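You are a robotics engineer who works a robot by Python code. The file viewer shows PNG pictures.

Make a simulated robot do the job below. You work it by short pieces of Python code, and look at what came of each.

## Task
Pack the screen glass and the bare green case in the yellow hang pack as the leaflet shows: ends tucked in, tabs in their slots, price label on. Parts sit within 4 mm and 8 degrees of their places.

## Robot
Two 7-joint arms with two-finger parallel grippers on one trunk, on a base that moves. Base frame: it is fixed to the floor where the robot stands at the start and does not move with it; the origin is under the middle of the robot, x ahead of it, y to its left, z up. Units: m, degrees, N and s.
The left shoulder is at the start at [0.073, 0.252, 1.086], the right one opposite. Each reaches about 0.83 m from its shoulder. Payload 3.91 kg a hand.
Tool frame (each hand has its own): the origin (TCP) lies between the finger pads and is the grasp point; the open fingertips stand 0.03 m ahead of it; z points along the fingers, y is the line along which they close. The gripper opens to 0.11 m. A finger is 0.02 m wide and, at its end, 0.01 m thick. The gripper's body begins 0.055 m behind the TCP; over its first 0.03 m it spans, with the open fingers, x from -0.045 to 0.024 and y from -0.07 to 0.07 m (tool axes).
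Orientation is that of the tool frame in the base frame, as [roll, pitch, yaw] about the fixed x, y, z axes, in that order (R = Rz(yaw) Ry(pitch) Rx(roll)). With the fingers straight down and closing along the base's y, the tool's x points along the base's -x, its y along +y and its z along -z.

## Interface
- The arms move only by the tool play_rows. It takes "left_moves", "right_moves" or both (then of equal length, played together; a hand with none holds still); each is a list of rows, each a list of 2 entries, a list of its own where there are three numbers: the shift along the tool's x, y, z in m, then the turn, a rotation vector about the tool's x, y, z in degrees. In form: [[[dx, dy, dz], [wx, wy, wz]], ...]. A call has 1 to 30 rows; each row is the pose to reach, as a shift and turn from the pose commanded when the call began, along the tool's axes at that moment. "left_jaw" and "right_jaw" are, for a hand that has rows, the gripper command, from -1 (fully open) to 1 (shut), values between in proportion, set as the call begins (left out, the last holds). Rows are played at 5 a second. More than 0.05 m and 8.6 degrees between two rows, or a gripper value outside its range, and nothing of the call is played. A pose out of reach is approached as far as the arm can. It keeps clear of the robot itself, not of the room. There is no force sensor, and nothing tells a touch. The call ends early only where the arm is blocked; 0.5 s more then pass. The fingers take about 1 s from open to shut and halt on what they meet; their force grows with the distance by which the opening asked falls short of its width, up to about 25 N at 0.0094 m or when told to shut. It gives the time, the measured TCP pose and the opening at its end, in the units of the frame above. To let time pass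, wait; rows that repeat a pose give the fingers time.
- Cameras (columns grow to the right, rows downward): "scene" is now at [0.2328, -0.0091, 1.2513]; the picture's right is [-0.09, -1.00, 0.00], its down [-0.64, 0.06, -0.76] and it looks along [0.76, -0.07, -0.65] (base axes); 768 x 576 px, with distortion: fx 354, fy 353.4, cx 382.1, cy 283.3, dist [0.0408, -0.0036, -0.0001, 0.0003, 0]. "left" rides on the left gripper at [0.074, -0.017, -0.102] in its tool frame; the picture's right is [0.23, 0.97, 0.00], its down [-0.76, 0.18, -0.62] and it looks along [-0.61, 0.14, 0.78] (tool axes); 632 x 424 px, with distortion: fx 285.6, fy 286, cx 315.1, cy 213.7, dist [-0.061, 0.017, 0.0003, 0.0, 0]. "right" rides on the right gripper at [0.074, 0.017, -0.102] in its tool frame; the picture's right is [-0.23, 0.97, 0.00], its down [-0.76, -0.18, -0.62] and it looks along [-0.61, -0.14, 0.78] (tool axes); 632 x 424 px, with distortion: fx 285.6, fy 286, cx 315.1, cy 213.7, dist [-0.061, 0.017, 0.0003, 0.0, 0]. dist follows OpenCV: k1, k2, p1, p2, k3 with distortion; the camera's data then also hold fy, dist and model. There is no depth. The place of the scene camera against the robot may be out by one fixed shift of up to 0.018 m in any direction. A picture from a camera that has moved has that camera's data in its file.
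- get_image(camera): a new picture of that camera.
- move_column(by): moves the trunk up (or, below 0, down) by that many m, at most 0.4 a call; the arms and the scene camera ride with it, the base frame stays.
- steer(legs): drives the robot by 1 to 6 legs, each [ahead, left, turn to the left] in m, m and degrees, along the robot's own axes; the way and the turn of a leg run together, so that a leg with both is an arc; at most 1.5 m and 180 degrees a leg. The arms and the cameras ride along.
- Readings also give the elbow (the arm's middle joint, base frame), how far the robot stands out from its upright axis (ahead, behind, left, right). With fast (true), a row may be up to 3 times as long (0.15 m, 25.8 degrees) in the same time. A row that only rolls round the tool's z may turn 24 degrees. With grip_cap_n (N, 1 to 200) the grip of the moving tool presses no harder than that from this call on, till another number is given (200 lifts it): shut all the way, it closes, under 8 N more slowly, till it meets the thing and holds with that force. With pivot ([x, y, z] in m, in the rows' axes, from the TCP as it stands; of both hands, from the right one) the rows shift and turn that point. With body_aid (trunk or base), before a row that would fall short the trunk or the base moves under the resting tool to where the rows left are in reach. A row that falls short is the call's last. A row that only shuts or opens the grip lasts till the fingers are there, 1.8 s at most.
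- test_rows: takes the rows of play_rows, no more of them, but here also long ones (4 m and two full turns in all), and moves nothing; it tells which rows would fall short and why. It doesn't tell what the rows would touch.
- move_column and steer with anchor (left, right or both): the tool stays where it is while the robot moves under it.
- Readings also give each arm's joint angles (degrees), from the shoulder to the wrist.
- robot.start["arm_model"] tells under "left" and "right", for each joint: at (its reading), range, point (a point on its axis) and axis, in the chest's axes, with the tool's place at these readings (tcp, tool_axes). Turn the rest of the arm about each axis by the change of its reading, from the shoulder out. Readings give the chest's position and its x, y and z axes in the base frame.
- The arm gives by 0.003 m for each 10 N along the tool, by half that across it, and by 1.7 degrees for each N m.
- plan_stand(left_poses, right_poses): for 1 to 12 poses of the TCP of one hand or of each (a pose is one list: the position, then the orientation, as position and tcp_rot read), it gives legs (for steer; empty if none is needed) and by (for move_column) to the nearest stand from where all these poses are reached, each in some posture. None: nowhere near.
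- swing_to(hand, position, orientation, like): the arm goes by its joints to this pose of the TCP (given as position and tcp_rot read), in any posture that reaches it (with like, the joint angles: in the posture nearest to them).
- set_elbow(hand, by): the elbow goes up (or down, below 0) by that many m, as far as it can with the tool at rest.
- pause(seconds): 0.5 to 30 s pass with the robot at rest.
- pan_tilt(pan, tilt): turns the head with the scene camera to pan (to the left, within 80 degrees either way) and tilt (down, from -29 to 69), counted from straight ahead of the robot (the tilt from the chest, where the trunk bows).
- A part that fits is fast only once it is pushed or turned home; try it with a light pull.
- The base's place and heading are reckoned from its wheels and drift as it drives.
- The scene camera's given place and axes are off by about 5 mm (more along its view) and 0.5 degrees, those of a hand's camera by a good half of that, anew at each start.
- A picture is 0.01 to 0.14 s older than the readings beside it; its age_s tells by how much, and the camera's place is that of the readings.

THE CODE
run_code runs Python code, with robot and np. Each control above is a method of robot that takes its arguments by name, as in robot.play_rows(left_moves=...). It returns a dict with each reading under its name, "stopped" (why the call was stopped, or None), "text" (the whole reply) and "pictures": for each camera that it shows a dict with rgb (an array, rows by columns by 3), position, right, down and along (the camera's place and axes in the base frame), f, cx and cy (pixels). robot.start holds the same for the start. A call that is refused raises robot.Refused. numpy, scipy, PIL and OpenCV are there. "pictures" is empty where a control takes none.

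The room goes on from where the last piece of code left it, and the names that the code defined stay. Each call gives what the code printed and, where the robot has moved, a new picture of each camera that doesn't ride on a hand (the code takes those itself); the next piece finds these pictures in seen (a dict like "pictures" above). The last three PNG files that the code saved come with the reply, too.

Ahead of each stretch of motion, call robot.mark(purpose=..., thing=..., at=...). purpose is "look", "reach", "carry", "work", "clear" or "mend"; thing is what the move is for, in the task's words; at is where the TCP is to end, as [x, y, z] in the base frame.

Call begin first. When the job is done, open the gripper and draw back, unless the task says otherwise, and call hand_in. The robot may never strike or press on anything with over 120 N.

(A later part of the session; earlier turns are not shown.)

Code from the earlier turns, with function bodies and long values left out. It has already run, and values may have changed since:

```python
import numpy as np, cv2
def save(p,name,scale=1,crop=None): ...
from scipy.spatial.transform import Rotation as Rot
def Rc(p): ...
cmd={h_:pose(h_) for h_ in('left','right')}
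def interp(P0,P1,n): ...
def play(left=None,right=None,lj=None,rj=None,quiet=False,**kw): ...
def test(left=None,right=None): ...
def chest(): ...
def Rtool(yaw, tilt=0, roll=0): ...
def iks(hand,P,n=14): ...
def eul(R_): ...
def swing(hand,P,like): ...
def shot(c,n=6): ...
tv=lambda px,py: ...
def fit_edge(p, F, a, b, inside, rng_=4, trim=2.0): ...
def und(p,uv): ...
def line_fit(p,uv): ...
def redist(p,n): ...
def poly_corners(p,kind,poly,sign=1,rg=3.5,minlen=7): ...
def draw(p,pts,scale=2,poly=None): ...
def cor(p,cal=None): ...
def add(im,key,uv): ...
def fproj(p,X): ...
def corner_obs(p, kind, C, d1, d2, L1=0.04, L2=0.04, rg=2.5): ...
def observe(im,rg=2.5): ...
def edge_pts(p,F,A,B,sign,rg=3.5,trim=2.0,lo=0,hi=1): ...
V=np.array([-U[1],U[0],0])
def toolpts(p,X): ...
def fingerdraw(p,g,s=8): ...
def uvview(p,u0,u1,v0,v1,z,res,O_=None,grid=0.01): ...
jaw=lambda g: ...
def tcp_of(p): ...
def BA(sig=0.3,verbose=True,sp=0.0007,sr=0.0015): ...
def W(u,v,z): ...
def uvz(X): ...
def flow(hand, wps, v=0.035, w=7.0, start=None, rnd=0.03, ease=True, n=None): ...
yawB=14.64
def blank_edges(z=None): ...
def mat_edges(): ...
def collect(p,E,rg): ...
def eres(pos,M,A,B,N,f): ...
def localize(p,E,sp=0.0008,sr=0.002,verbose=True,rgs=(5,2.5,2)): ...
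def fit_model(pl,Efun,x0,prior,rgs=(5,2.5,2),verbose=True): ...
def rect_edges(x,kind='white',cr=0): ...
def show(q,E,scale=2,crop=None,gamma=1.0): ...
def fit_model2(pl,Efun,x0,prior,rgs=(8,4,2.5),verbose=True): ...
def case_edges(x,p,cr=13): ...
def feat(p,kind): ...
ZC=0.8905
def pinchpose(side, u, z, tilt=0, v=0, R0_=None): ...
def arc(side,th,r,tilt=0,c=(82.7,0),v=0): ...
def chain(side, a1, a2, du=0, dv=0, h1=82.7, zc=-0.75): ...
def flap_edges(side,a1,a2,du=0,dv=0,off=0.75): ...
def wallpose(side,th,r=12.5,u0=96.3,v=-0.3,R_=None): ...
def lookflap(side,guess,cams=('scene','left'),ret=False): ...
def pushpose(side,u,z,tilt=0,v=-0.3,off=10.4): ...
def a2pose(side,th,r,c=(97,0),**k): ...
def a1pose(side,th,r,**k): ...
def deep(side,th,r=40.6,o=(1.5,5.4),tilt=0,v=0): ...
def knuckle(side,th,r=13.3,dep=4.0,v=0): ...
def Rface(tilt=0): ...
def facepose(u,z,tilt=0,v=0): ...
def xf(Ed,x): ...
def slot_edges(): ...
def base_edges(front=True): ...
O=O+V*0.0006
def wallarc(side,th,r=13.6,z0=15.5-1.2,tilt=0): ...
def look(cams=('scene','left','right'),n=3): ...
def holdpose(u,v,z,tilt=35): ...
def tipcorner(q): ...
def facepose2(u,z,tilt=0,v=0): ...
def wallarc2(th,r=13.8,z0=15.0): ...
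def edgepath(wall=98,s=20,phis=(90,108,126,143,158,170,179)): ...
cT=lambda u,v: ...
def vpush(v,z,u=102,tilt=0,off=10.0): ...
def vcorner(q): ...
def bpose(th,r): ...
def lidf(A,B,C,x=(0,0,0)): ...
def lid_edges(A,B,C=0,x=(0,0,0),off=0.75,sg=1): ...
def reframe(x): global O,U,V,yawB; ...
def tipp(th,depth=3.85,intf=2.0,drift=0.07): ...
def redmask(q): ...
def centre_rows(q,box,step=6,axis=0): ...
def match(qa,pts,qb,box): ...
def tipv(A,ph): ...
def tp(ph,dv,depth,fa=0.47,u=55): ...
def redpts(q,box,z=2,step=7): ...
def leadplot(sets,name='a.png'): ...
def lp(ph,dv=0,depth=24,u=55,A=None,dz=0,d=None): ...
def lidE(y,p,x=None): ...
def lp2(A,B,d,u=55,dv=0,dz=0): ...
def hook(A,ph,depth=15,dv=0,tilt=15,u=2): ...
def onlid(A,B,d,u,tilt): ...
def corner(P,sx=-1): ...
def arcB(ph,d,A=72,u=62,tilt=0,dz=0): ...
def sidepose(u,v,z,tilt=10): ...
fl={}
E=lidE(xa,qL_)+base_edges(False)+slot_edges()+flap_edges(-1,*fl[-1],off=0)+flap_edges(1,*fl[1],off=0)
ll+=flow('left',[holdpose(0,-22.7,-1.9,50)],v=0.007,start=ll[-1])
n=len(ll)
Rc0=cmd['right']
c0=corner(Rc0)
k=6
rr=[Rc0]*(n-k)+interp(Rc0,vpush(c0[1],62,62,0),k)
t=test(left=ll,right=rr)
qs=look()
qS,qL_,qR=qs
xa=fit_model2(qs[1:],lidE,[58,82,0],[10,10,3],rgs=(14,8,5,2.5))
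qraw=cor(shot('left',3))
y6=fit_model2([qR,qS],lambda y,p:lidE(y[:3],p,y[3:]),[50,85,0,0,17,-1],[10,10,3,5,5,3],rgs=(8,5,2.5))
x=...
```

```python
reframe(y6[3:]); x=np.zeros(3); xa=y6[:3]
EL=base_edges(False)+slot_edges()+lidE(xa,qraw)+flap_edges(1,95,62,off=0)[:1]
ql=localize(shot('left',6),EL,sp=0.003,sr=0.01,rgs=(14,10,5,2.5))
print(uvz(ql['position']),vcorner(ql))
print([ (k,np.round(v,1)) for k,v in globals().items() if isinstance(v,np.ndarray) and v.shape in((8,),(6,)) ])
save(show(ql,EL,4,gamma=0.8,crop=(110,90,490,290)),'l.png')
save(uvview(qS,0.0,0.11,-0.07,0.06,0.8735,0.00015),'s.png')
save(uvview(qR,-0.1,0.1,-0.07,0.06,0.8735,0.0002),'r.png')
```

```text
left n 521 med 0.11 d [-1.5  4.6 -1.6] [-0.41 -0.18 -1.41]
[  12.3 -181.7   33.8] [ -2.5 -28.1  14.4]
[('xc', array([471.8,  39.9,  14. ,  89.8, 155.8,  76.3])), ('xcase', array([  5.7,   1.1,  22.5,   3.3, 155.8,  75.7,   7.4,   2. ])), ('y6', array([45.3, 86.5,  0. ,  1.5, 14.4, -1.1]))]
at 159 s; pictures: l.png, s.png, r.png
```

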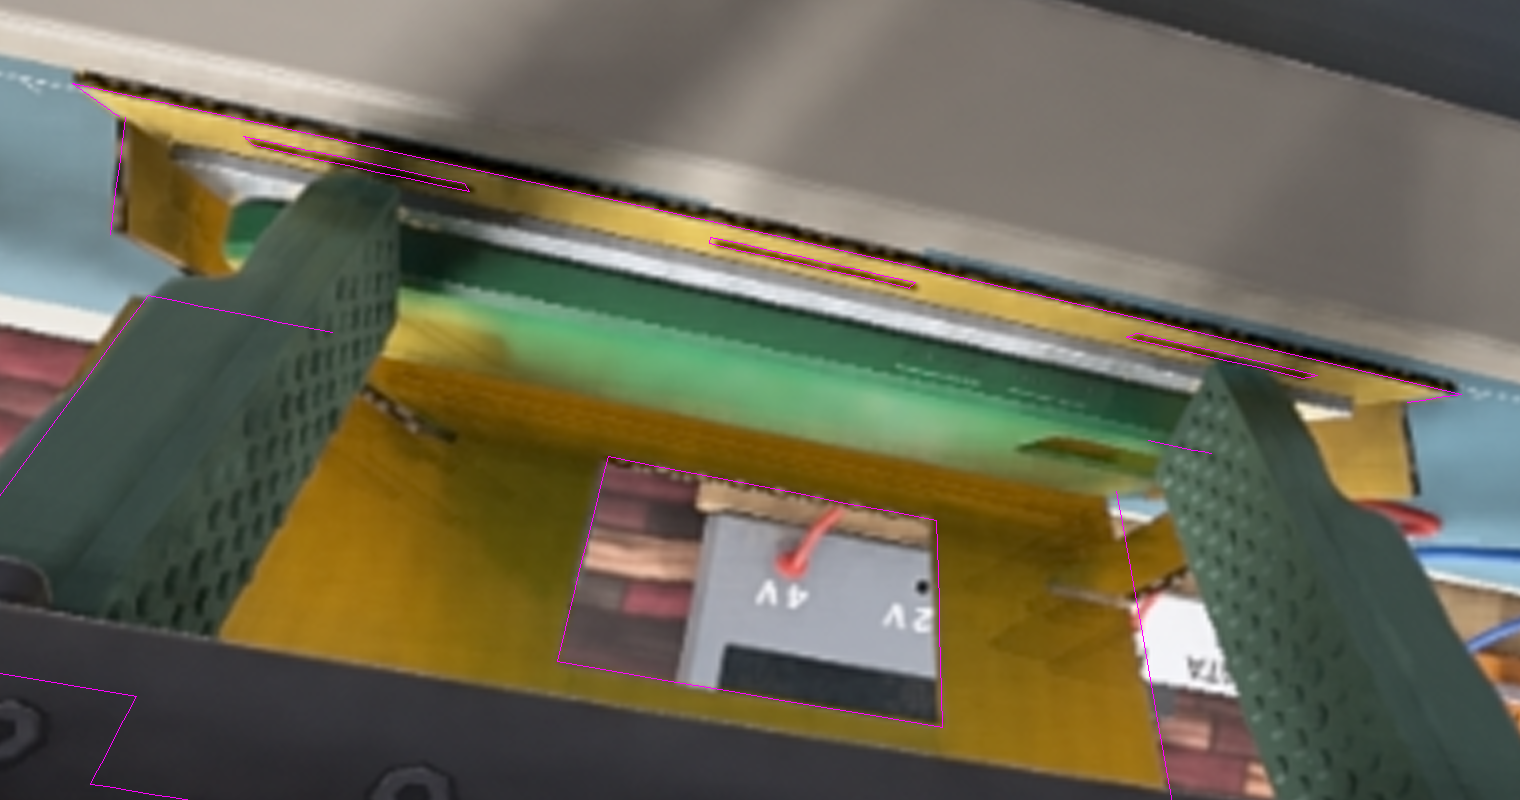

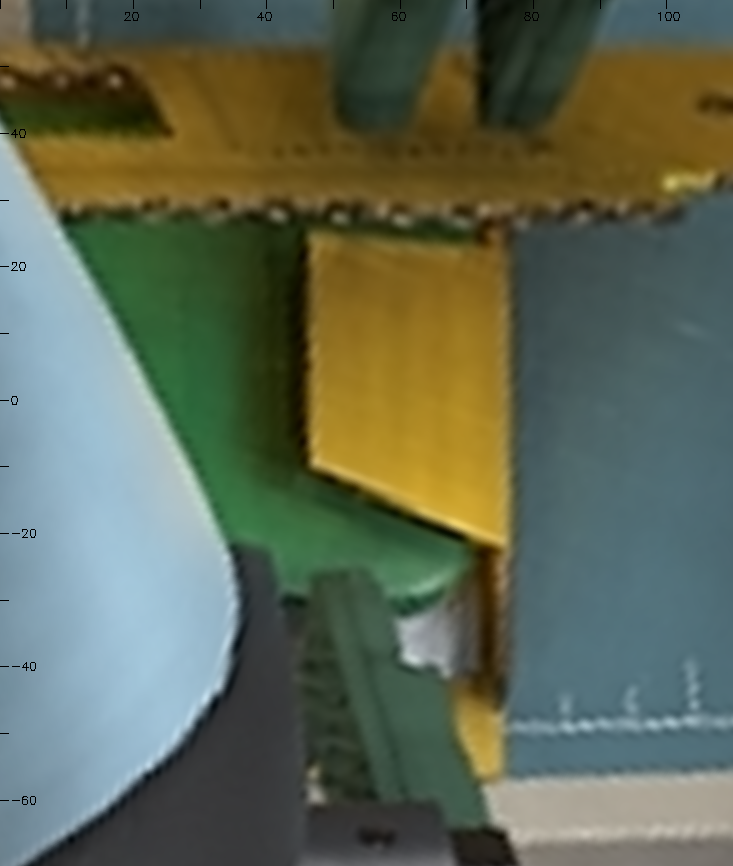

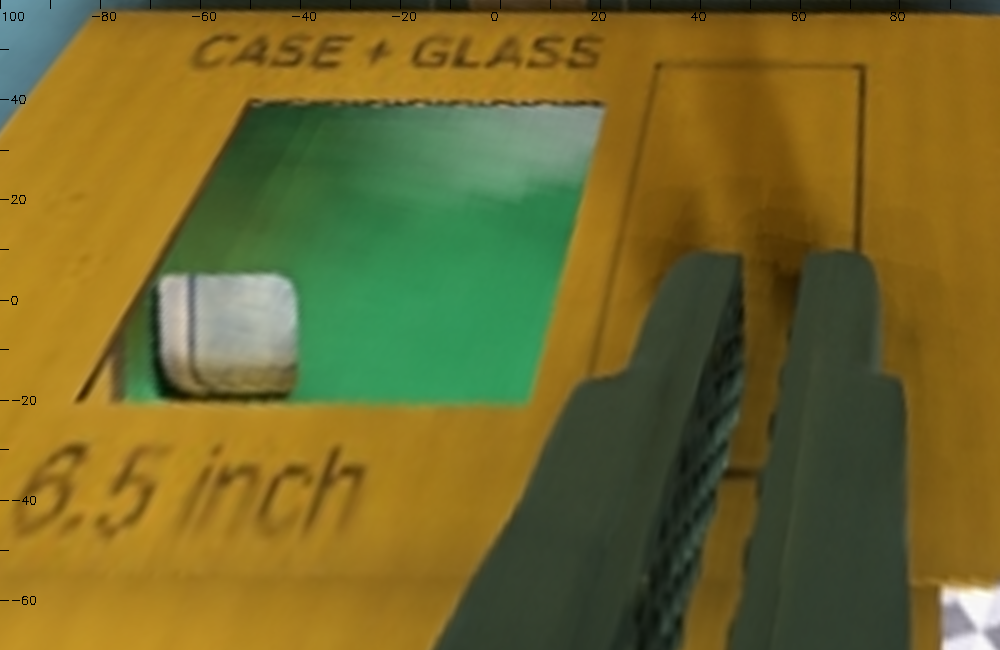

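```python
print(corner(cmd['right']),corner(cmd['left'],1),vcorner(qR))
def tippose(u,v,z,yaw,tilt):
    R_=Rtool(yawB+yaw,tilt); return W(u,v,ZC-0.03+z/1000)-R_[:,2]*0.03,R_
L0c=cmd['left']
L1=(L0c[0]-V*0.0035+np.array([0,0,0.0065]),L0c[1])
l1=[L1]+flow('left',[holdpose(-8,-68,24,48),tippose(-70,-88,36,-25,36),tippose(-128,-45,32,-68,29),pushpose(-1,104,11,28)],v=0.028,w=7.3,rnd=0.02,start=L1)
n=len(l1); print(n)
r1=[cmd['right']]*5+[arcB(ph,d,A,u=62) for ph,d,A in [(135,64.5,50),(140,63,53),(146,62,57),(152,61,61),(158,61,65),(164,61,69),(170,61,72),(175,61,74),(179,61,76),(181.5,61,77)]]
print(test(left=l1,right=r1))
for i in range(max(n,len(r1))):
    a_=l1[min(i,n-1)];b_=r1[min(i,len(r1)-1)]
    print(i,uvz(a_[0]+a_[1]@np.array([-0.01,0.02,0.03])),uvz(a_[0]+a_[1]@np.array([-0.01,-0.02,0.03])),corner(b_))
```

```text
[60.3 12.5 62. ] [ -0.8 -37.1  -1.9] [59.8 12.1 60.8]
17
left hand would fall short: row 4, 5, 6, 7, 8, 9, 10, 11, 12, 13, 14, 15, 16, 17 (row 4: the arm would meet the robot's body; short by 0.01 m and 4.0 degrees; another posture of the arm reaches the last pose; with body_aid the robot looks for a place from which the rows are in reach)
0 [-21.  -28.2  18.7] [ 19.  -27.4  18.7] [60.3 12.5 62. ]
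1 [-23.3 -36.6  24.7] [ 16.7 -36.1  24.7] [60.3 12.5 62. ]
2 [-29.6 -52.3  35.6] [ 10.4 -52.3  35.6] [60.3 12.5 62. ]
3 [-42.4 -58.4  38.5] [ -2.7 -62.8  38.2] [60.3 12.5 62. ]
4 [-56.9 -62.7  39.3] [-17.8 -71.5  38.8] [60.3 12.5 62. ]
5 [-71.2 -67.4  40. ] [-33.4 -80.4  39.7] [62.   9.4 59.6]
6 [-84.  -69.5  40.2] [-47.8 -86.7  40.2] [62.  6. 55.]
7 [-91.9 -62.6  39.9] [-58.1 -84.   39.6] [62.   1.9 49.9]
8 [-98.6 -54.   39.2] [-67.7 -79.4  38.7] [62.  -1.7 44.5]
9 [-105.4  -45.9   38.4] [-77.7 -74.8  37.9] [62.  -5.5 39.3]
10 [-112.2  -38.2   37.5] [-88.3 -70.2  37.1] [62.  -8.7 33.8]
11 [-119.3  -30.9   36.6] [-99.4 -65.6  36.4] [ 62.  -11.   27.8]
12 [-124.6  -23.    34.7] [-109.   -59.9   34.7] [ 62.  -12.3  22.7]
13 [-120.6  -10.8   28.3] [-109.7  -49.3   28.3] [ 62.  -13.2  18.6]
14 [-113.2    3.    20. ] [-107.1  -36.6   20. ] [ 62.  -13.5  16. ]
15 [-107.1   14.4   12.9] [-105.2  -25.6   12.9] [ 62.  -13.5  16. ]
16 [-104.4   19.7    9.6] [-104.4  -20.3    9.6] [ 62.  -13.5  16. ]
at 159 s; pictures: scene
```

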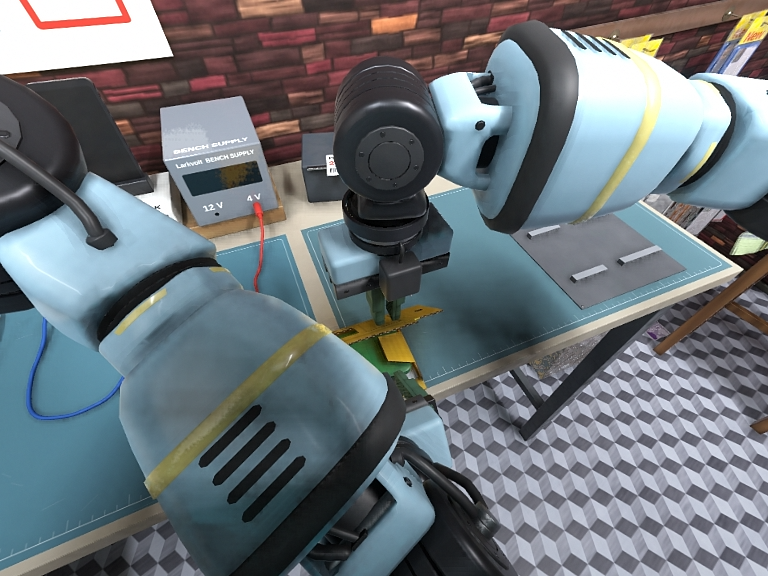

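```python
l1=[L1]+flow('left',[holdpose(-8,-60,22,41),tippose(-66,-72,32,-14,24),tippose(-130,-42,30,-62,22),pushpose(-1,104,11,28)],v=0.028,w=7.3,rnd=0.02,start=L1)
n=len(l1); print(n)
print(test(left=l1,right=r1))
for i in range(max(n,len(r1))):
    a_=l1[min(i,n-1)];b_=r1[min(i,len(r1)-1)]; g=np.interp(i,[0,1,6],[0.057,0.057,0.023])
    print(i,uvz(a_[0]+a_[1]@np.array([-0.01,g,0.03])),uvz(a_[0]+a_[1]@np.array([-0.01,-g,0.03])),corner(b_))
```

```text
18
left hand would fall short: row 7, 8, 9, 10, 11, 12, 13, 14, 15, 16, 17, 18 (row 7: joint 4 at its end (1 is at the shoulder); short by 0.014 m and 7.0 degrees; another posture of the arm reaches the last pose; with body_aid the robot looks for a place from which the rows are in reach)
0 [-58.  -28.9  18.7] [ 55.9 -26.7  18.7] [60.3 12.5 62. ]
1 [-60.2 -33.7  23.3] [ 53.8 -32.2  23.3] [60.3 12.5 62. ]
2 [-59.5 -43.3  31.7] [ 40.9 -43.2  31.7] [60.3 12.5 62. ]
3 [-67.8 -46.8  34.3] [ 18.8 -53.2  33.7] [60.3 12.5 62. ]
4 [-78.3 -50.2  34.6] [ -5.9 -61.2  33.9] [60.3 12.5 62. ]
5 [-88.1 -54.2  34.5] [-30.  -67.6  34.4] [62.   9.4 59.6]
6 [-91.6 -52.   34.6] [-48.2 -67.3  34.5] [62.  6. 55.]
7 [-98.5 -45.2  34.3] [-57.3 -65.7  34.2] [62.   1.9 49.9]
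8 [-105.3  -38.9   34. ] [-66.8 -64.2  33.8] [62.  -1.7 44.5]
9 [-111.9  -33.    33.6] [-76.8 -62.7  33.5] [62.  -5.5 39.3]
10 [-118.5  -27.5   33.3] [-87.2 -61.3  33.2] [62.  -8.7 33.8]
11 [-125.1  -22.5   32.9] [-98.1 -59.8  32.8] [ 62.  -11.   27.8]
12 [-130.   -17.1   31.8] [-107.8  -57.4   31.8] [ 62.  -12.3  22.7]
13 [-126.4   -8.2   27.6] [-109.1  -50.9   27.8] [ 62.  -13.2  18.6]
14 [-119.3    1.8   21.9] [-107.2  -42.6   22.2] [ 62.  -13.5  16. ]
15 [-112.5   11.4   16.4] [-105.7  -34.1   16.6] [ 62.  -13.5  16. ]
16 [-106.9   19.1   11.8] [-104.7  -26.8   11.9] [ 62.  -13.5  16. ]
17 [-104.4   22.7    9.6] [-104.4  -23.3    9.6] [ 62.  -13.5  16. ]
at 159 s; pictures: scene
```

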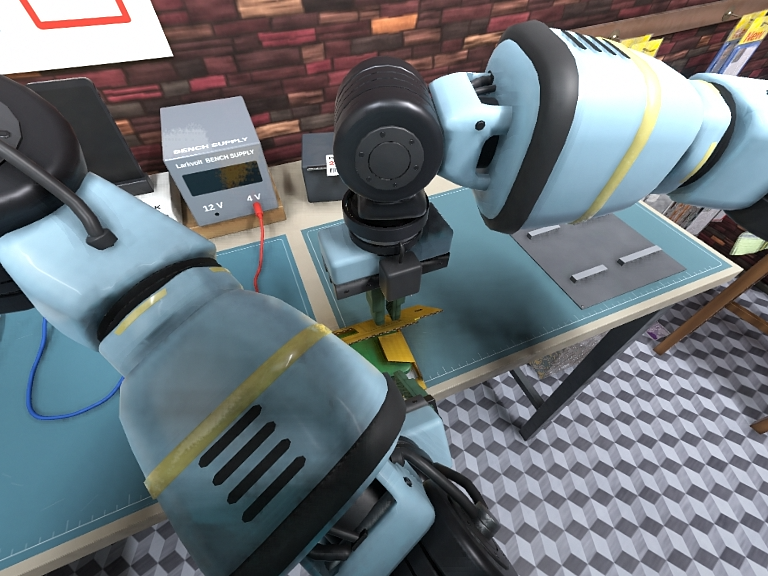

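```python
for t1,t2,vv in [(17,15,-40),(12,10,-38),(8,6,-35),(4,2,-30)]:
    l1=[L1]+flow('left',[holdpose(-8,-60,22,41),tippose(-62,-72,32,-12,t1),tippose(-128,vv,30,-62,t2),pushpose(-1,104,11,28)],v=0.028,w=7.5,rnd=0.02,start=L1)
    t=test(left=l1,right=r1); print(t1,t2,len(l1),t)
    if t.startswith('every'): break
n=len(l1)
for i in range(max(n,len(r1))):
    a_=l1[min(i,n-1)];b_=r1[min(i,len(r1)-1)]; g=np.interp(i,[0,1,6],[0.057,0.057,0.023])
    print(i,uvz(a_[0]+a_[1]@np.array([-0.01,g,0.03])),uvz(a_[0]+a_[1]@np.array([-0.01,-g,0.03])),corner(b_))
```

```text
17 15 19 left hand would fall short: row 10, 11, 12, 13, 14, 15 (row 10: joint 4 at its end (1 is at the shoulder); short by 0.011 m and 7.0 degrees; another posture of the arm reaches the last pose; with body_aid the robot looks for a place from which the rows are in reach)
12 10 19 every row is in reach
0 [-58.  -28.9  18.7] [ 55.9 -26.7  18.7] [60.3 12.5 62. ]
1 [-60.3 -34.1  23.7] [ 53.7 -32.6  23.7] [60.3 12.5 62. ]
2 [-59.5 -43.7  32.3] [ 40.9 -43.9  32.2] [60.3 12.5 62. ]
3 [-64.  -46.4  33.6] [ 22.7 -50.9  32.7] [60.3 12.5 62. ]
4 [-69.4 -48.9  33.2] [  3.4 -56.4  32.2] [60.3 12.5 62. ]
5 [-74.9 -52.5  32.9] [-16.  -61.6  32.2] [62.   9.4 59.6]
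6 [-80.4 -56.3  32.5] [-35.3 -65.6  32.4] [62.  6. 55.]
7 [-89.  -50.9  32.6] [-45.4 -65.4  32.5] [62.   1.9 49.9]
8 [-96.5 -43.4  32.3] [-55.1 -63.5  32.1] [62.  -1.7 44.5]
9 [-103.7  -36.2   31.9] [-65.2 -61.6  31.8] [62.  -5.5 39.3]
10 [-110.7  -29.5   31.6] [-75.9 -59.6  31.4] [62.  -8.7 33.8]
11 [-117.6  -23.3   31.2] [-87.  -57.7  31.1] [ 62.  -11.   27.8]
12 [-124.5  -17.5   30.8] [-98.6 -55.6  30.8] [ 62.  -12.3  22.7]
13 [-127.8  -11.1   29. ] [-107.   -52.1   29.1] [ 62.  -13.2  18.6]
14 [-122.9   -2.5   24.3] [-106.8  -45.6   25. ] [ 62.  -13.5  16. ]
15 [-116.9    5.8   19.5] [-105.6  -38.7   20.4] [ 62.  -13.5  16. ]
16 [-111.2   13.7   14.9] [-104.9  -31.9   15.6] [ 62.  -13.5  16. ]
17 [-106.5   19.9   11.2] [-104.5  -26.1   11.5] [ 62.  -13.5  16. ]
18 [-104.4   22.7    9.6] [-104.4  -23.3    9.6] [ 62.  -13.5  16. ]
at 159 s; pictures: scene
```

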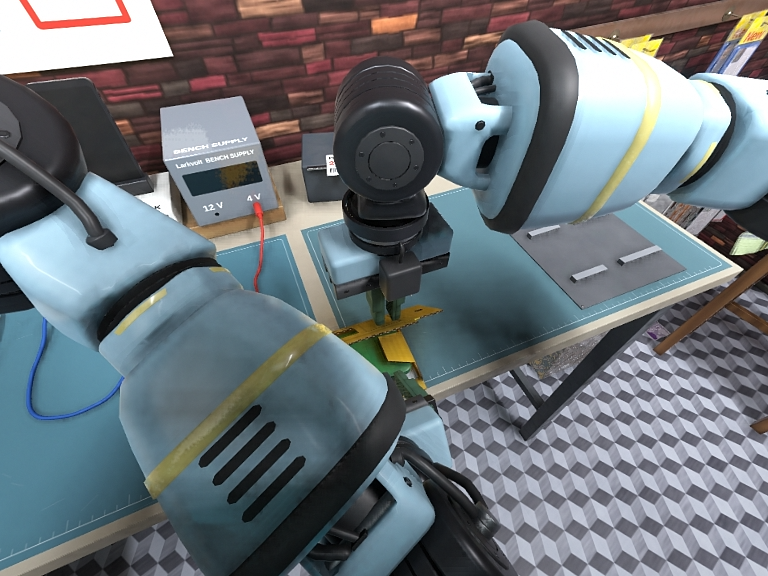

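```python
r1=[cmd['right']]*10+[arcB(ph,d,A,u=62) for ph,d,A in [(135,64.5,50),(140,63,53),(146,62,57),(152,61,61),(158,61,65),(164,61,69),(170,61,72),(175,61,74),(179,61,76),(181.5,61,77)]]
t=test(left=l1,right=r1); print(t); assert t.startswith('every')
robot.mark(purpose='work',thing='front panel of the yellow hang pack (fold over)',at=list(map(float,r1[-1][0])))
play(left=l1,right=r1,lj=jaw(0.036))
qs=look(); qS,qL_,qR=qs
y6=fit_model2([qR,qS],lambda y,p:lidE(y[:3],p,y[3:])+(xf(base_edges(False)+slot_edges(),y[3:]) if p['cam']=='scene' else []),[72,106,0,0,0,0],[10,10,3,5,5,3],rgs=(8,5,2.5))
E_=lambda p:lidE(y6[:3],p,y6[3:])+xf(base_edges(False),y6[3:])
save(show(qR,E_(qR),gamma=0.8),'r.png'); save(show(qL_,E_(qL_),2,gamma=0.8),'l.png'); save(show(qS,E_(qS),5,crop=(220,270,480,450)),'s.png')
```

```text
every row is in reach
left pos [0.3801 0.1354 0.8936] err mm [ 0.6 -0.   0.5] rot err [-0.1 -0.   0.3] gap 0.0358 q [117.7, 57.1, -100.6, 135.5, 80.3, -54.5, 2.5]
right pos [ 0.4194 -0.0501  0.9082] err mm [ 1.6 -0.1  1.6] rot err [-0.1 -0.2  0. ] gap 0.0077 q [114.9, 23.4, -89.0, 112.7, 86.5, -90.9, -103.4]
fit [ 68.43 111.35  -4.04   1.32   1.81  -1.09] n 1532 med 0.2
at 163 s; pictures: scene, r.png, l.png, s.png
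```

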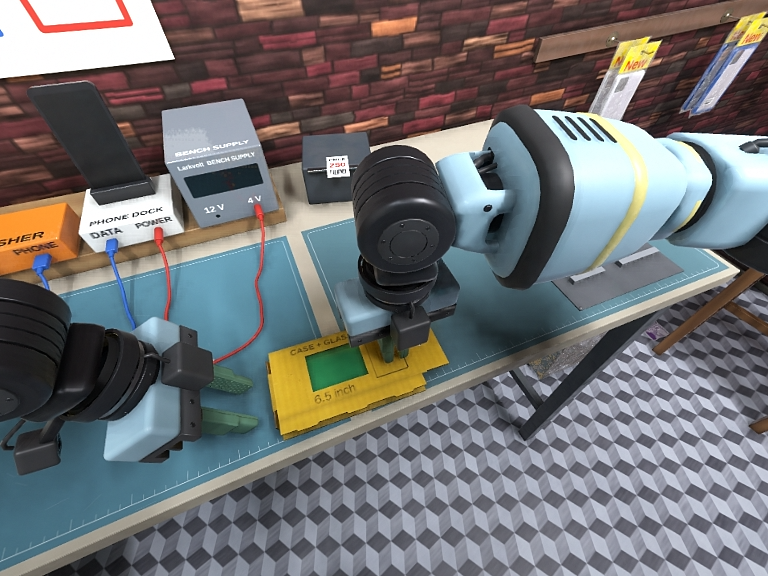

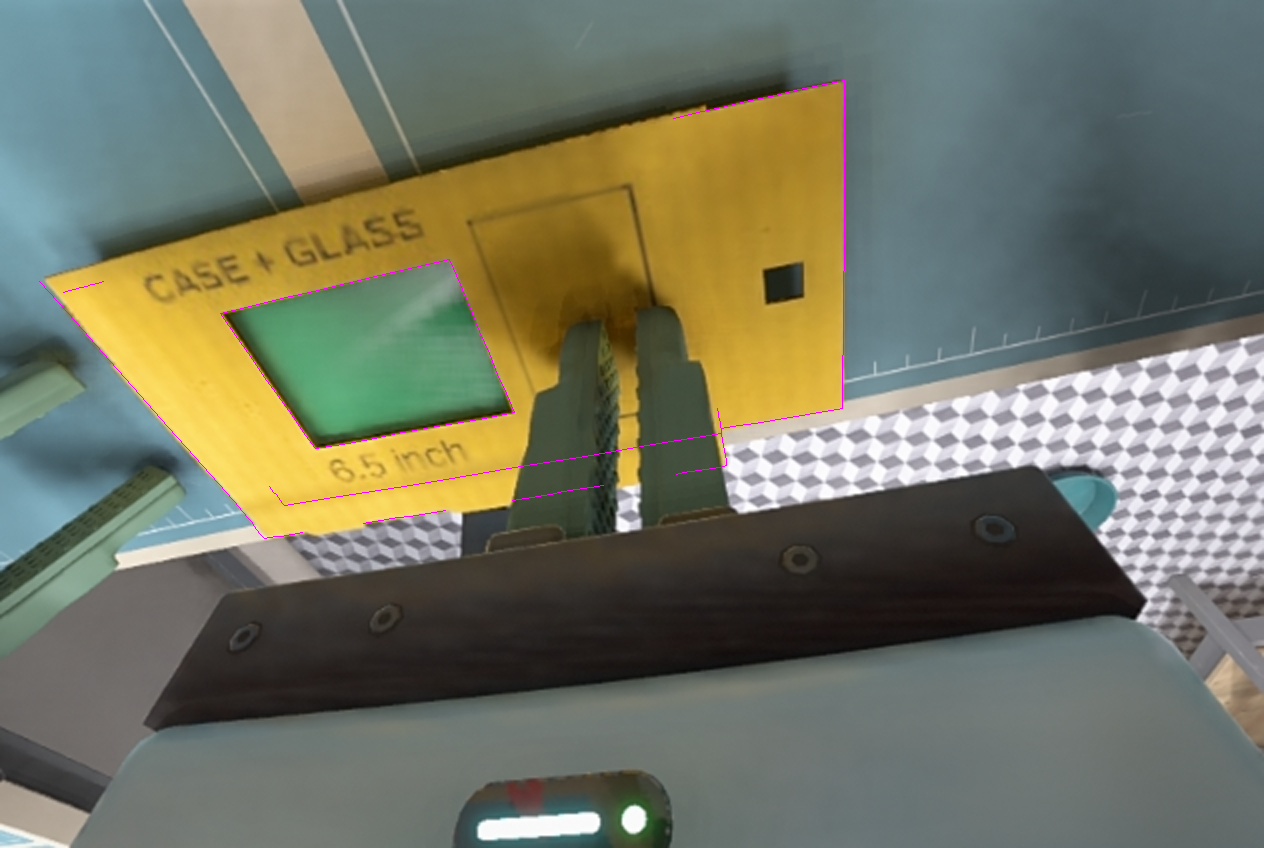

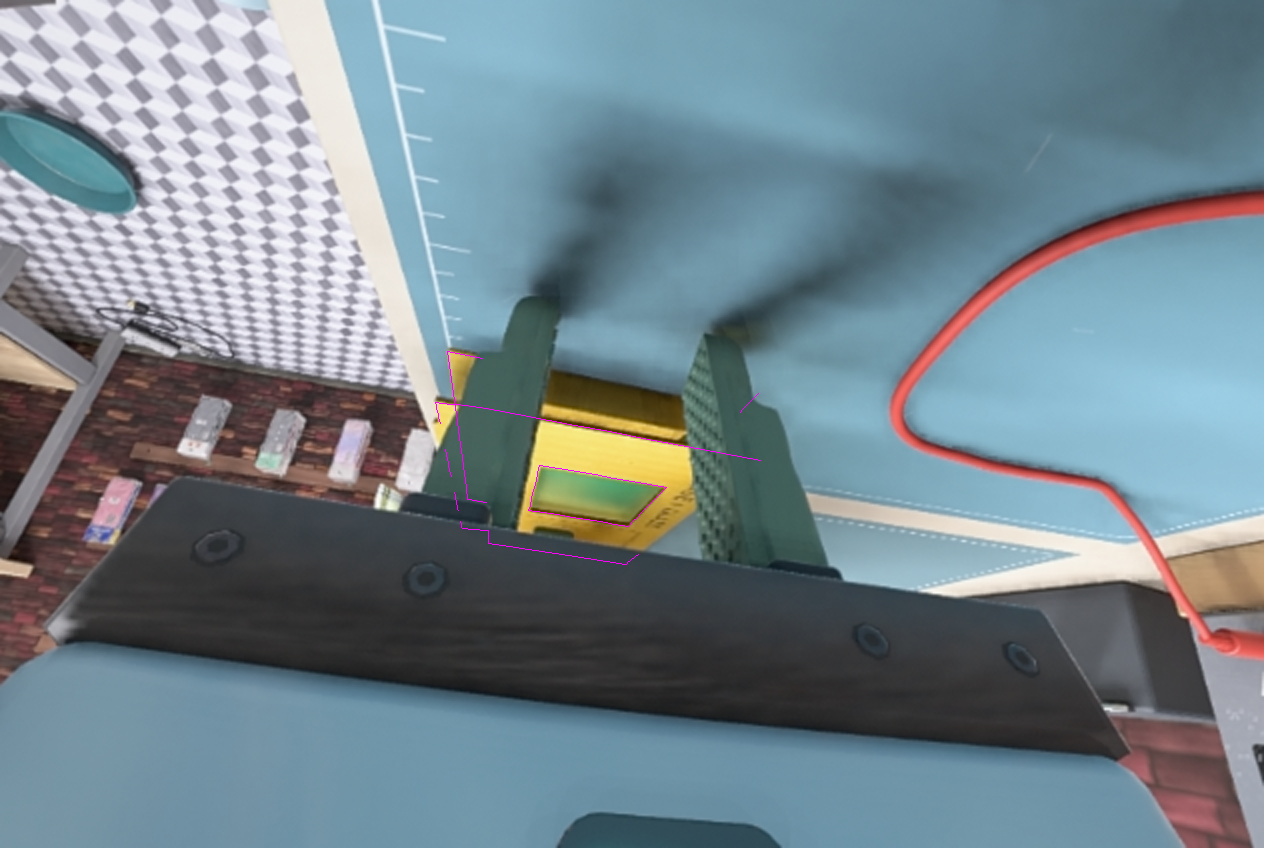

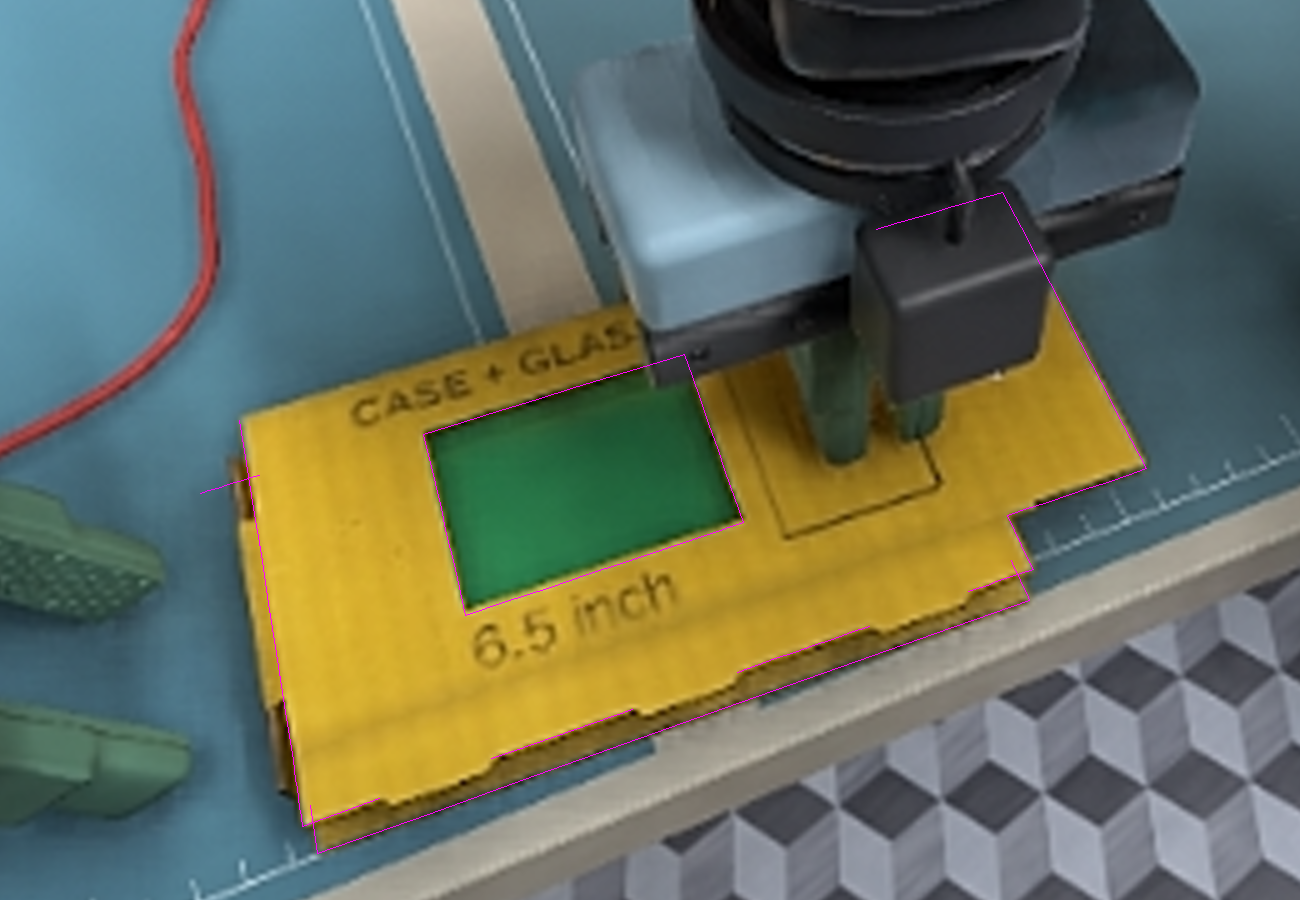

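```python
reframe(y6[3:]); x=np.zeros(3); xa=y6[:3]
Rc0=cmd['right']; Rp=(Rc0[0]-np.array([0,0,0.0025]),Rc0[1])
ll=[pushpose(-1,u_,z_,28,v=0) for u_,z_ in [(100,10.5),(93,9.6),(87,9.2),(83,9.1),(80.3,9),(78.8,9)]]
t=test(left=ll,right=[Rp]); print(t); assert t.startswith('every')
robot.mark(purpose='work',thing='left end of the yellow hang pack (tuck in)',at=list(map(float,ll[-1][0])))
play(left=ll,right=[Rp])
qs=look(); qS,qL_,qR=qs
y6=fit_model2([qR,qS],lambda y,p:lidE(y[:3],p,y[3:])+(xf(base_edges(False)[:],y[3:]) if p['cam']=='scene' else []),[68,111,0,0,0,0],[10,10,3,5,5,3],rgs=(8,5,2.5))
E_=lambda p:lidE(y6[:3],p,y6[3:])+xf(base_edges(False),y6[3:])
print(vcorner(qL_),vcorner(qR))
save(show(qR,[],3,gamma=0.8,crop=(0,80,300,330)),'r.png'); save(show(qL_,[],4,gamma=0.8,crop=(180,100,460,300)),'l.png'); save(show(qS,[],5,crop=(220,270,480,450)),'s.png')
```

```text
every row is in reach
left pos [0.3879 0.1138 0.8915] err mm [-1.3  3.4  0.4] rot err [0.8 0.2 0.2] gap 0.0358 q [117.2, 51.9, -99.9, 132.7, 80.1, -55.4, 3.8]
right pos [ 0.4185 -0.0513  0.9093] err mm [ 0.7 -1.3  5.2] rot err [-0.3 -0.3  0. ] gap 0.0067 q [115.0, 23.5, -89.0, 112.6, 86.5, -91.2, -103.5]
fit [ 93.14  87.42 -10.47  -0.14   6.49   0.09] n 1537 med 0.53
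[-83.2   0.2   6.4] [ 61.9 -14.1  16.1]
at 164 s; pictures: scene, r.png, l.png, s.png
```

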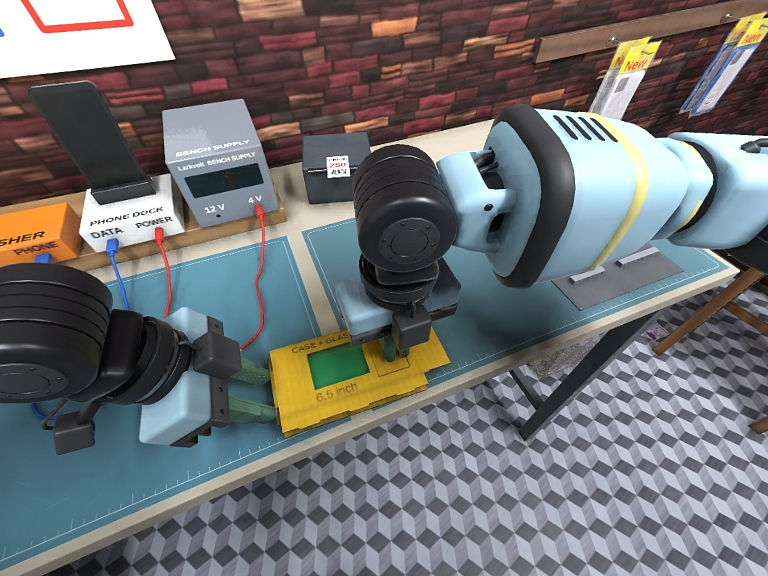

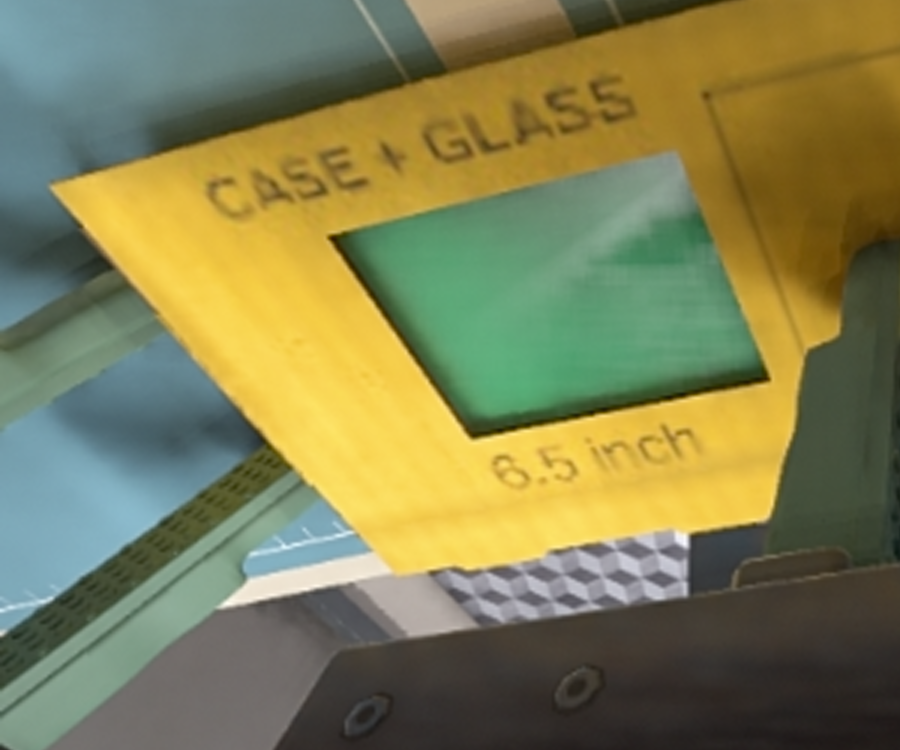

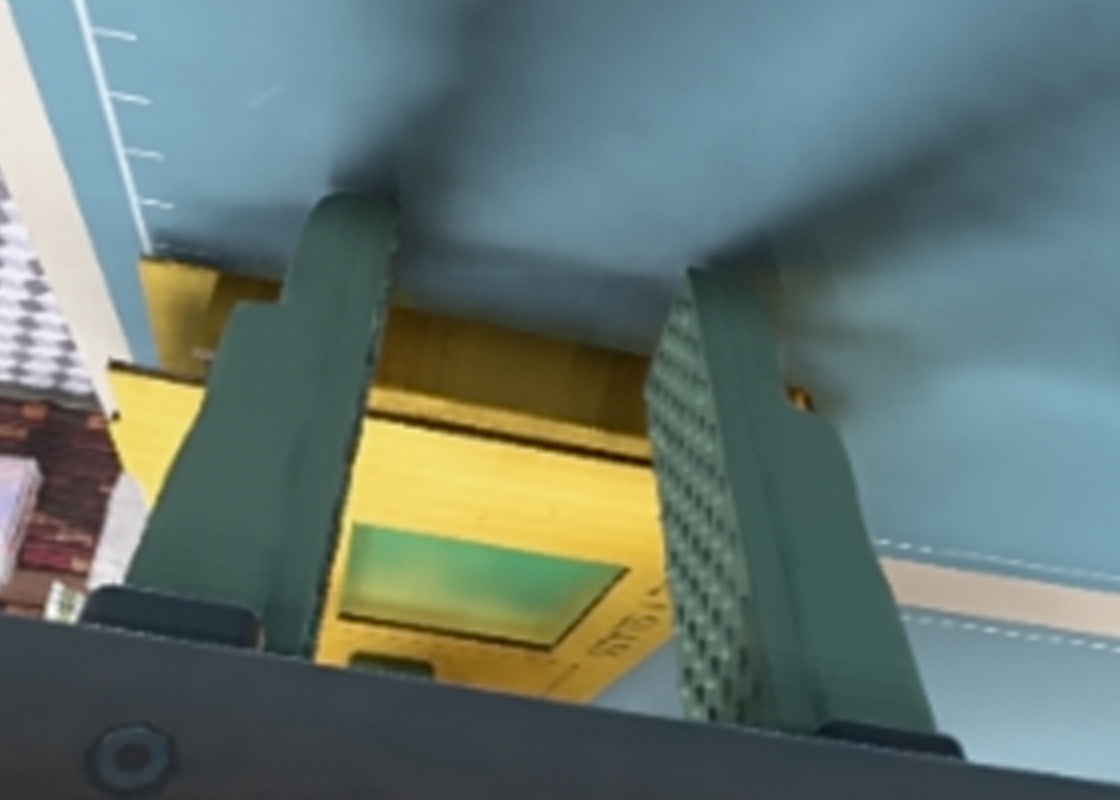

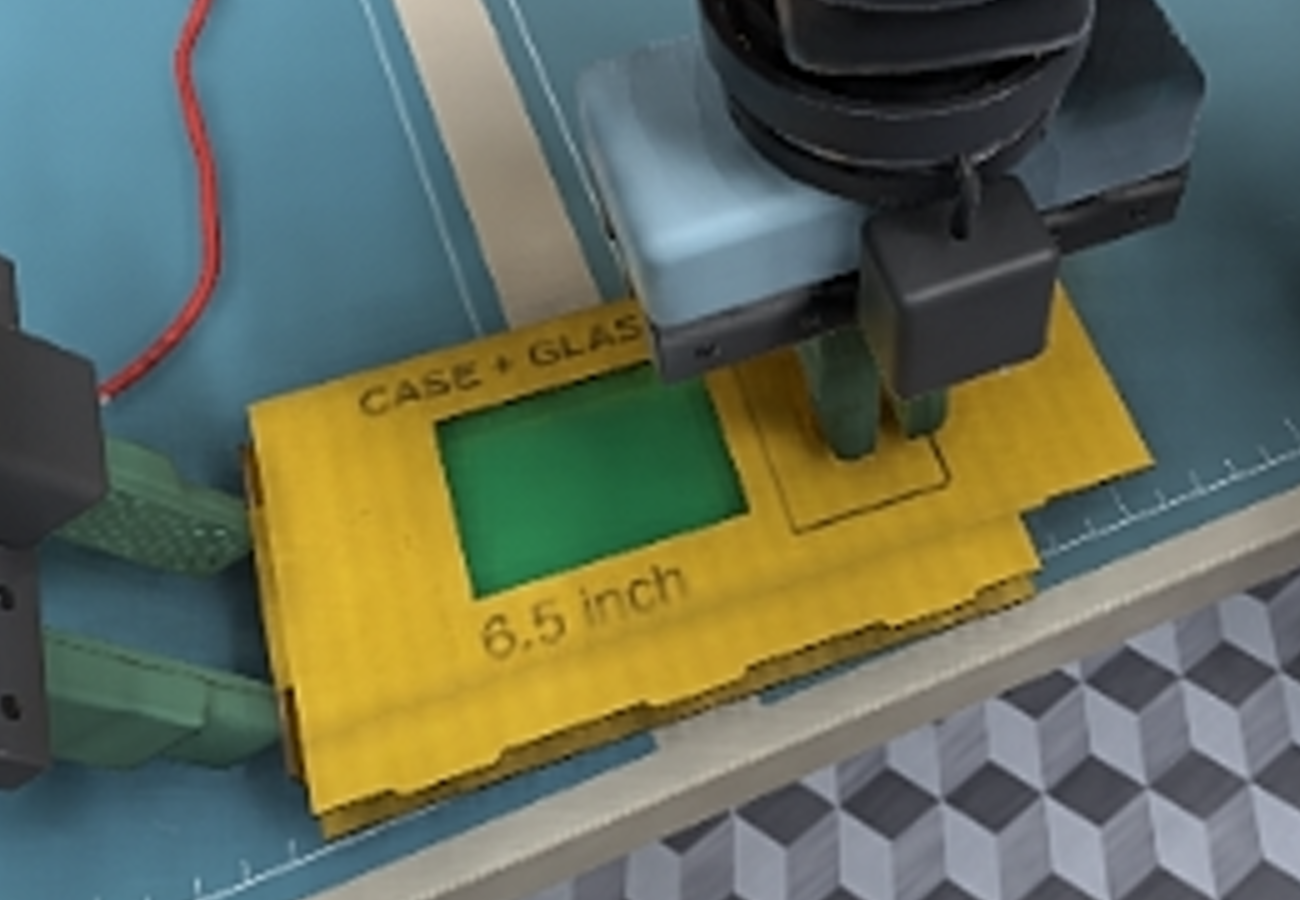

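```python
def nearbase(): 
    P=[W(-83.3,-42,O[2]),W(-83.3,-52,O[2]),W(83.3,-52,O[2])]
    return [(a,b,'yellow',1) for a,b in zip(P,P[1:])]
def packE(y,p): return lidE(y[:3],p,y[3:])+(xf(nearbase(),y[3:]) if p['cam']!='right' else [])
y6=fit_model2([qR,qS],packE,[68.4,111.3,0,2,1,-1],[2,2,3,5,5,3],rgs=(5,2.5))
def wallE(a1,sd,x):
    f=chain(sd,a1,180-a1)
    return xf([(f(83.4,-41.6,-0.75,0),f(97.3,-41.6,-0.75,0),'yellow',1),(f(97.3,-41.6,-0.75,0),f(97.3,41.6,-0.75,0),'yellow',1),(f(82.7,-41.6,-0.75,0),f(82.7,41.6,-0.75,0),'yellow',1)],x)
for a1,nm in((75,'a.png'),(85,'b.png')):
    save(np.vstack([show(qS,packE(y6,qS)+wallE(a1,-1,y6[3:]),10,crop=(250,340,330,445))[:, :800],show(qL_,packE(y6,qL_)+wallE(a1,-1,y6[3:]),4,gamma=0.7,crop=(200,140,400,250))]),nm)
```

```text
fit [ 74.93 105.16  -9.11  -0.11   1.19   0.06] n 1542 med 0.44
at 164 s; pictures: a.png, b.png
```

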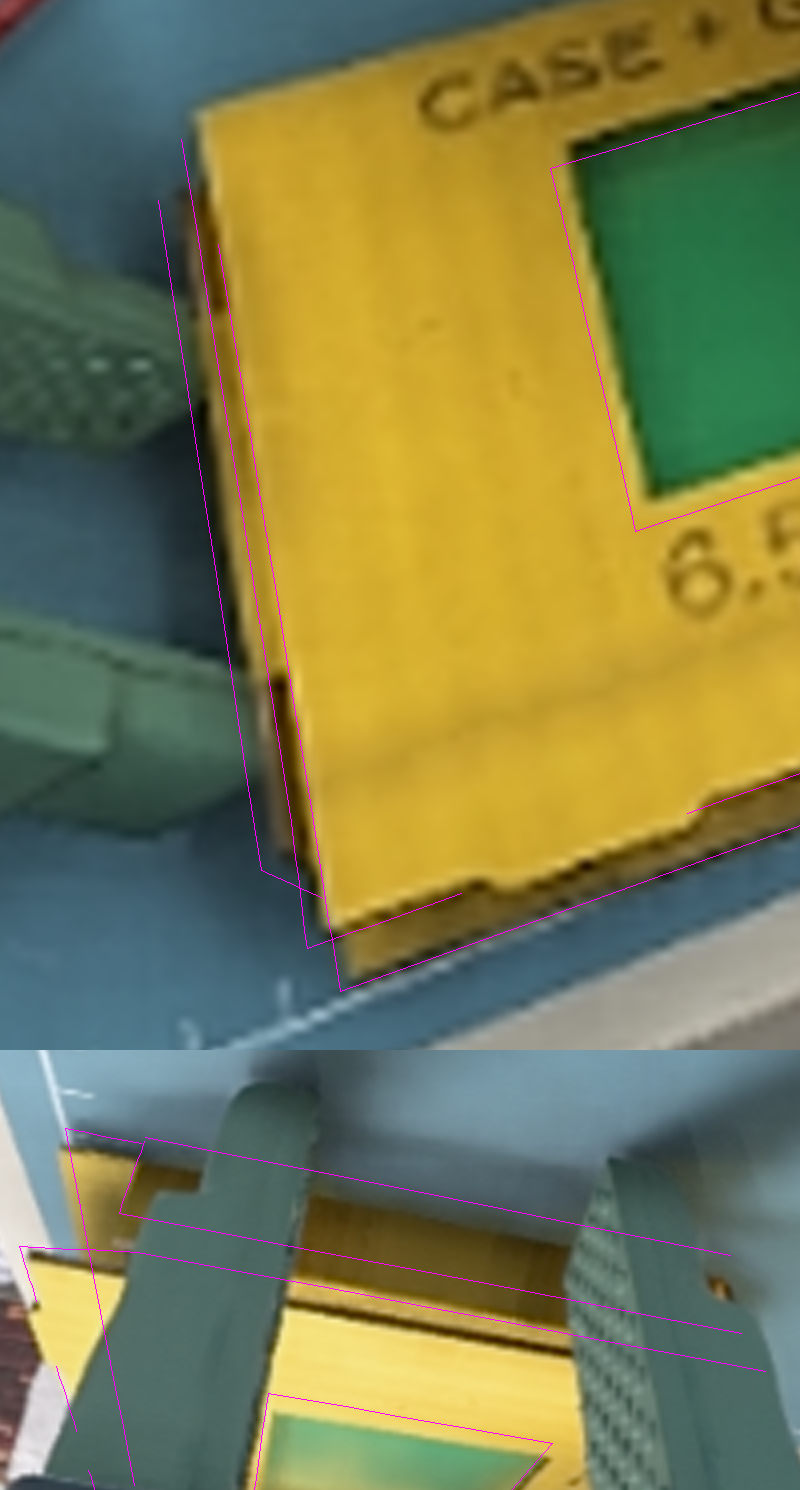

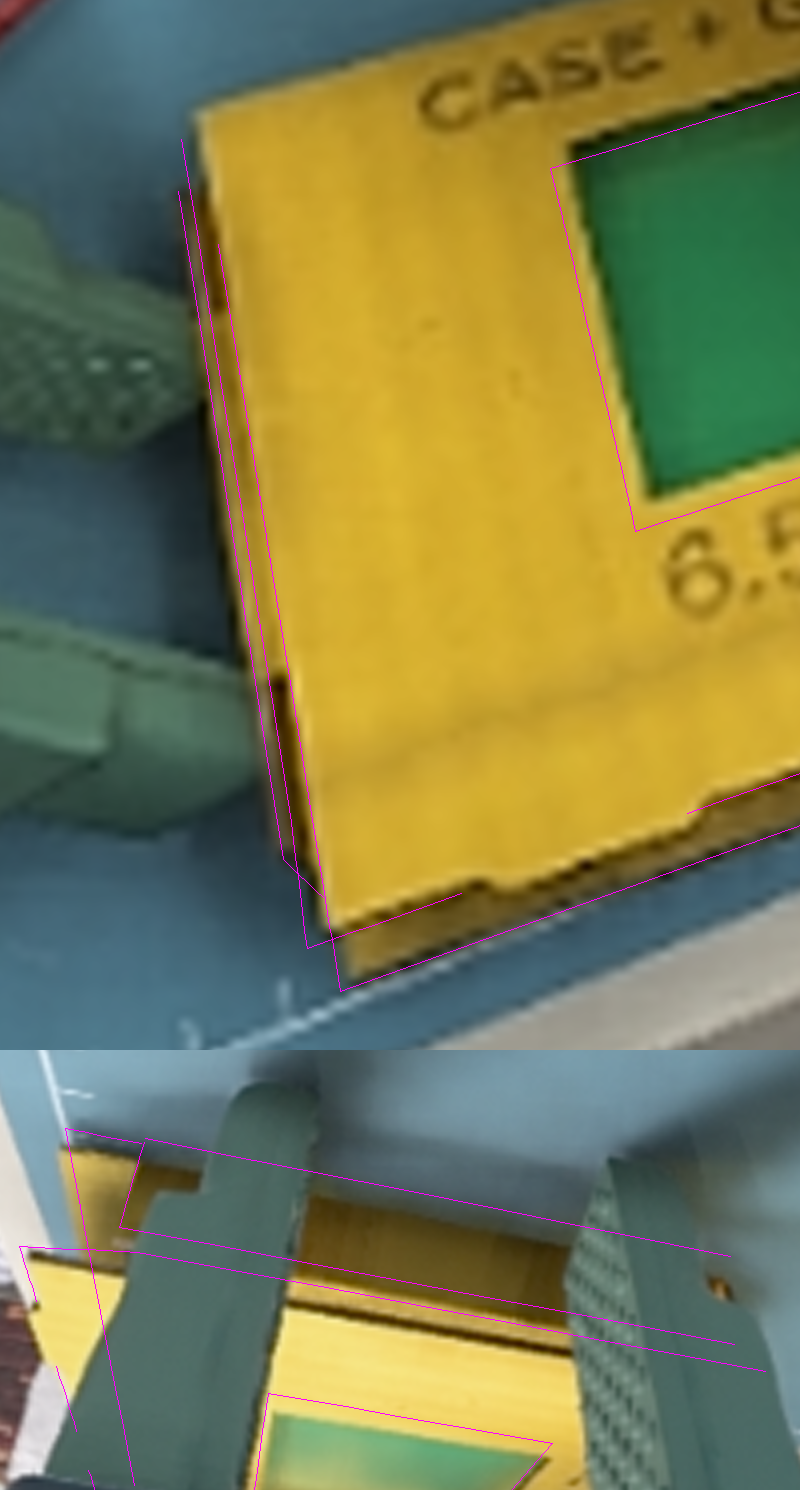

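```python
for q in qs:
    q0=cor(shot(q['cam'],1)); print(q['cam'],'loc shift',((q['position']-q0['position'])*1000).round(1),Rot.from_matrix(Rc(q)@Rc(q0).T).as_rotvec(degrees=True).round(2))
    for u0 in (0,3):
        yy=fit_model2([q],packE,[68.4,111.4,0,u0,1,-1],[0.1,0.3,3,5,5,3],rgs=(8,5,2.5))
    globals()['y_'+q['cam']]=yy
for a1,nm in((75,'a.png'),(85,'b.png')):
    save(np.vstack([show(qS,packE(y_scene,qS)+wallE(a1,-1,y_scene[3:]),10,crop=(250,340,330,445))[:, :800],show(qL_,packE(y_left,qL_)+wallE(a1,-1,y_left[3:]),4,gamma=0.7,crop=(200,140,400,250))]),nm)
```

```text
scene loc shift [0.3 0.3 0. ] [ 0.01 -0.02 -0.02]
fit [ 67.22 111.73   8.36   1.81   1.04  -0.54] n 580 med 0.15
fit [ 67.23 111.71   8.31   1.81   1.04  -0.54] n 580 med 0.15
left loc shift [ 0.8  0.7 -1.6] [-0.22 -0.    0.02]
fit [ 68.41 111.57   1.84   8.8    0.96   1.19] n 327 med 0.23
fit [ 68.42 111.59   1.85   8.83   0.98   1.22] n 326 med 0.23
right loc shift [0.1 1.5 0. ] [ 0.   -0.   -0.01]
fit [ 79.28 101.13  -8.33  -0.15   2.37   0.12] n 959 med 0.27
fit [ 79.32 101.1   -8.35  -0.15   2.38   0.12] n 959 med 0.27
at 164 s; pictures: a.png, b.png
```

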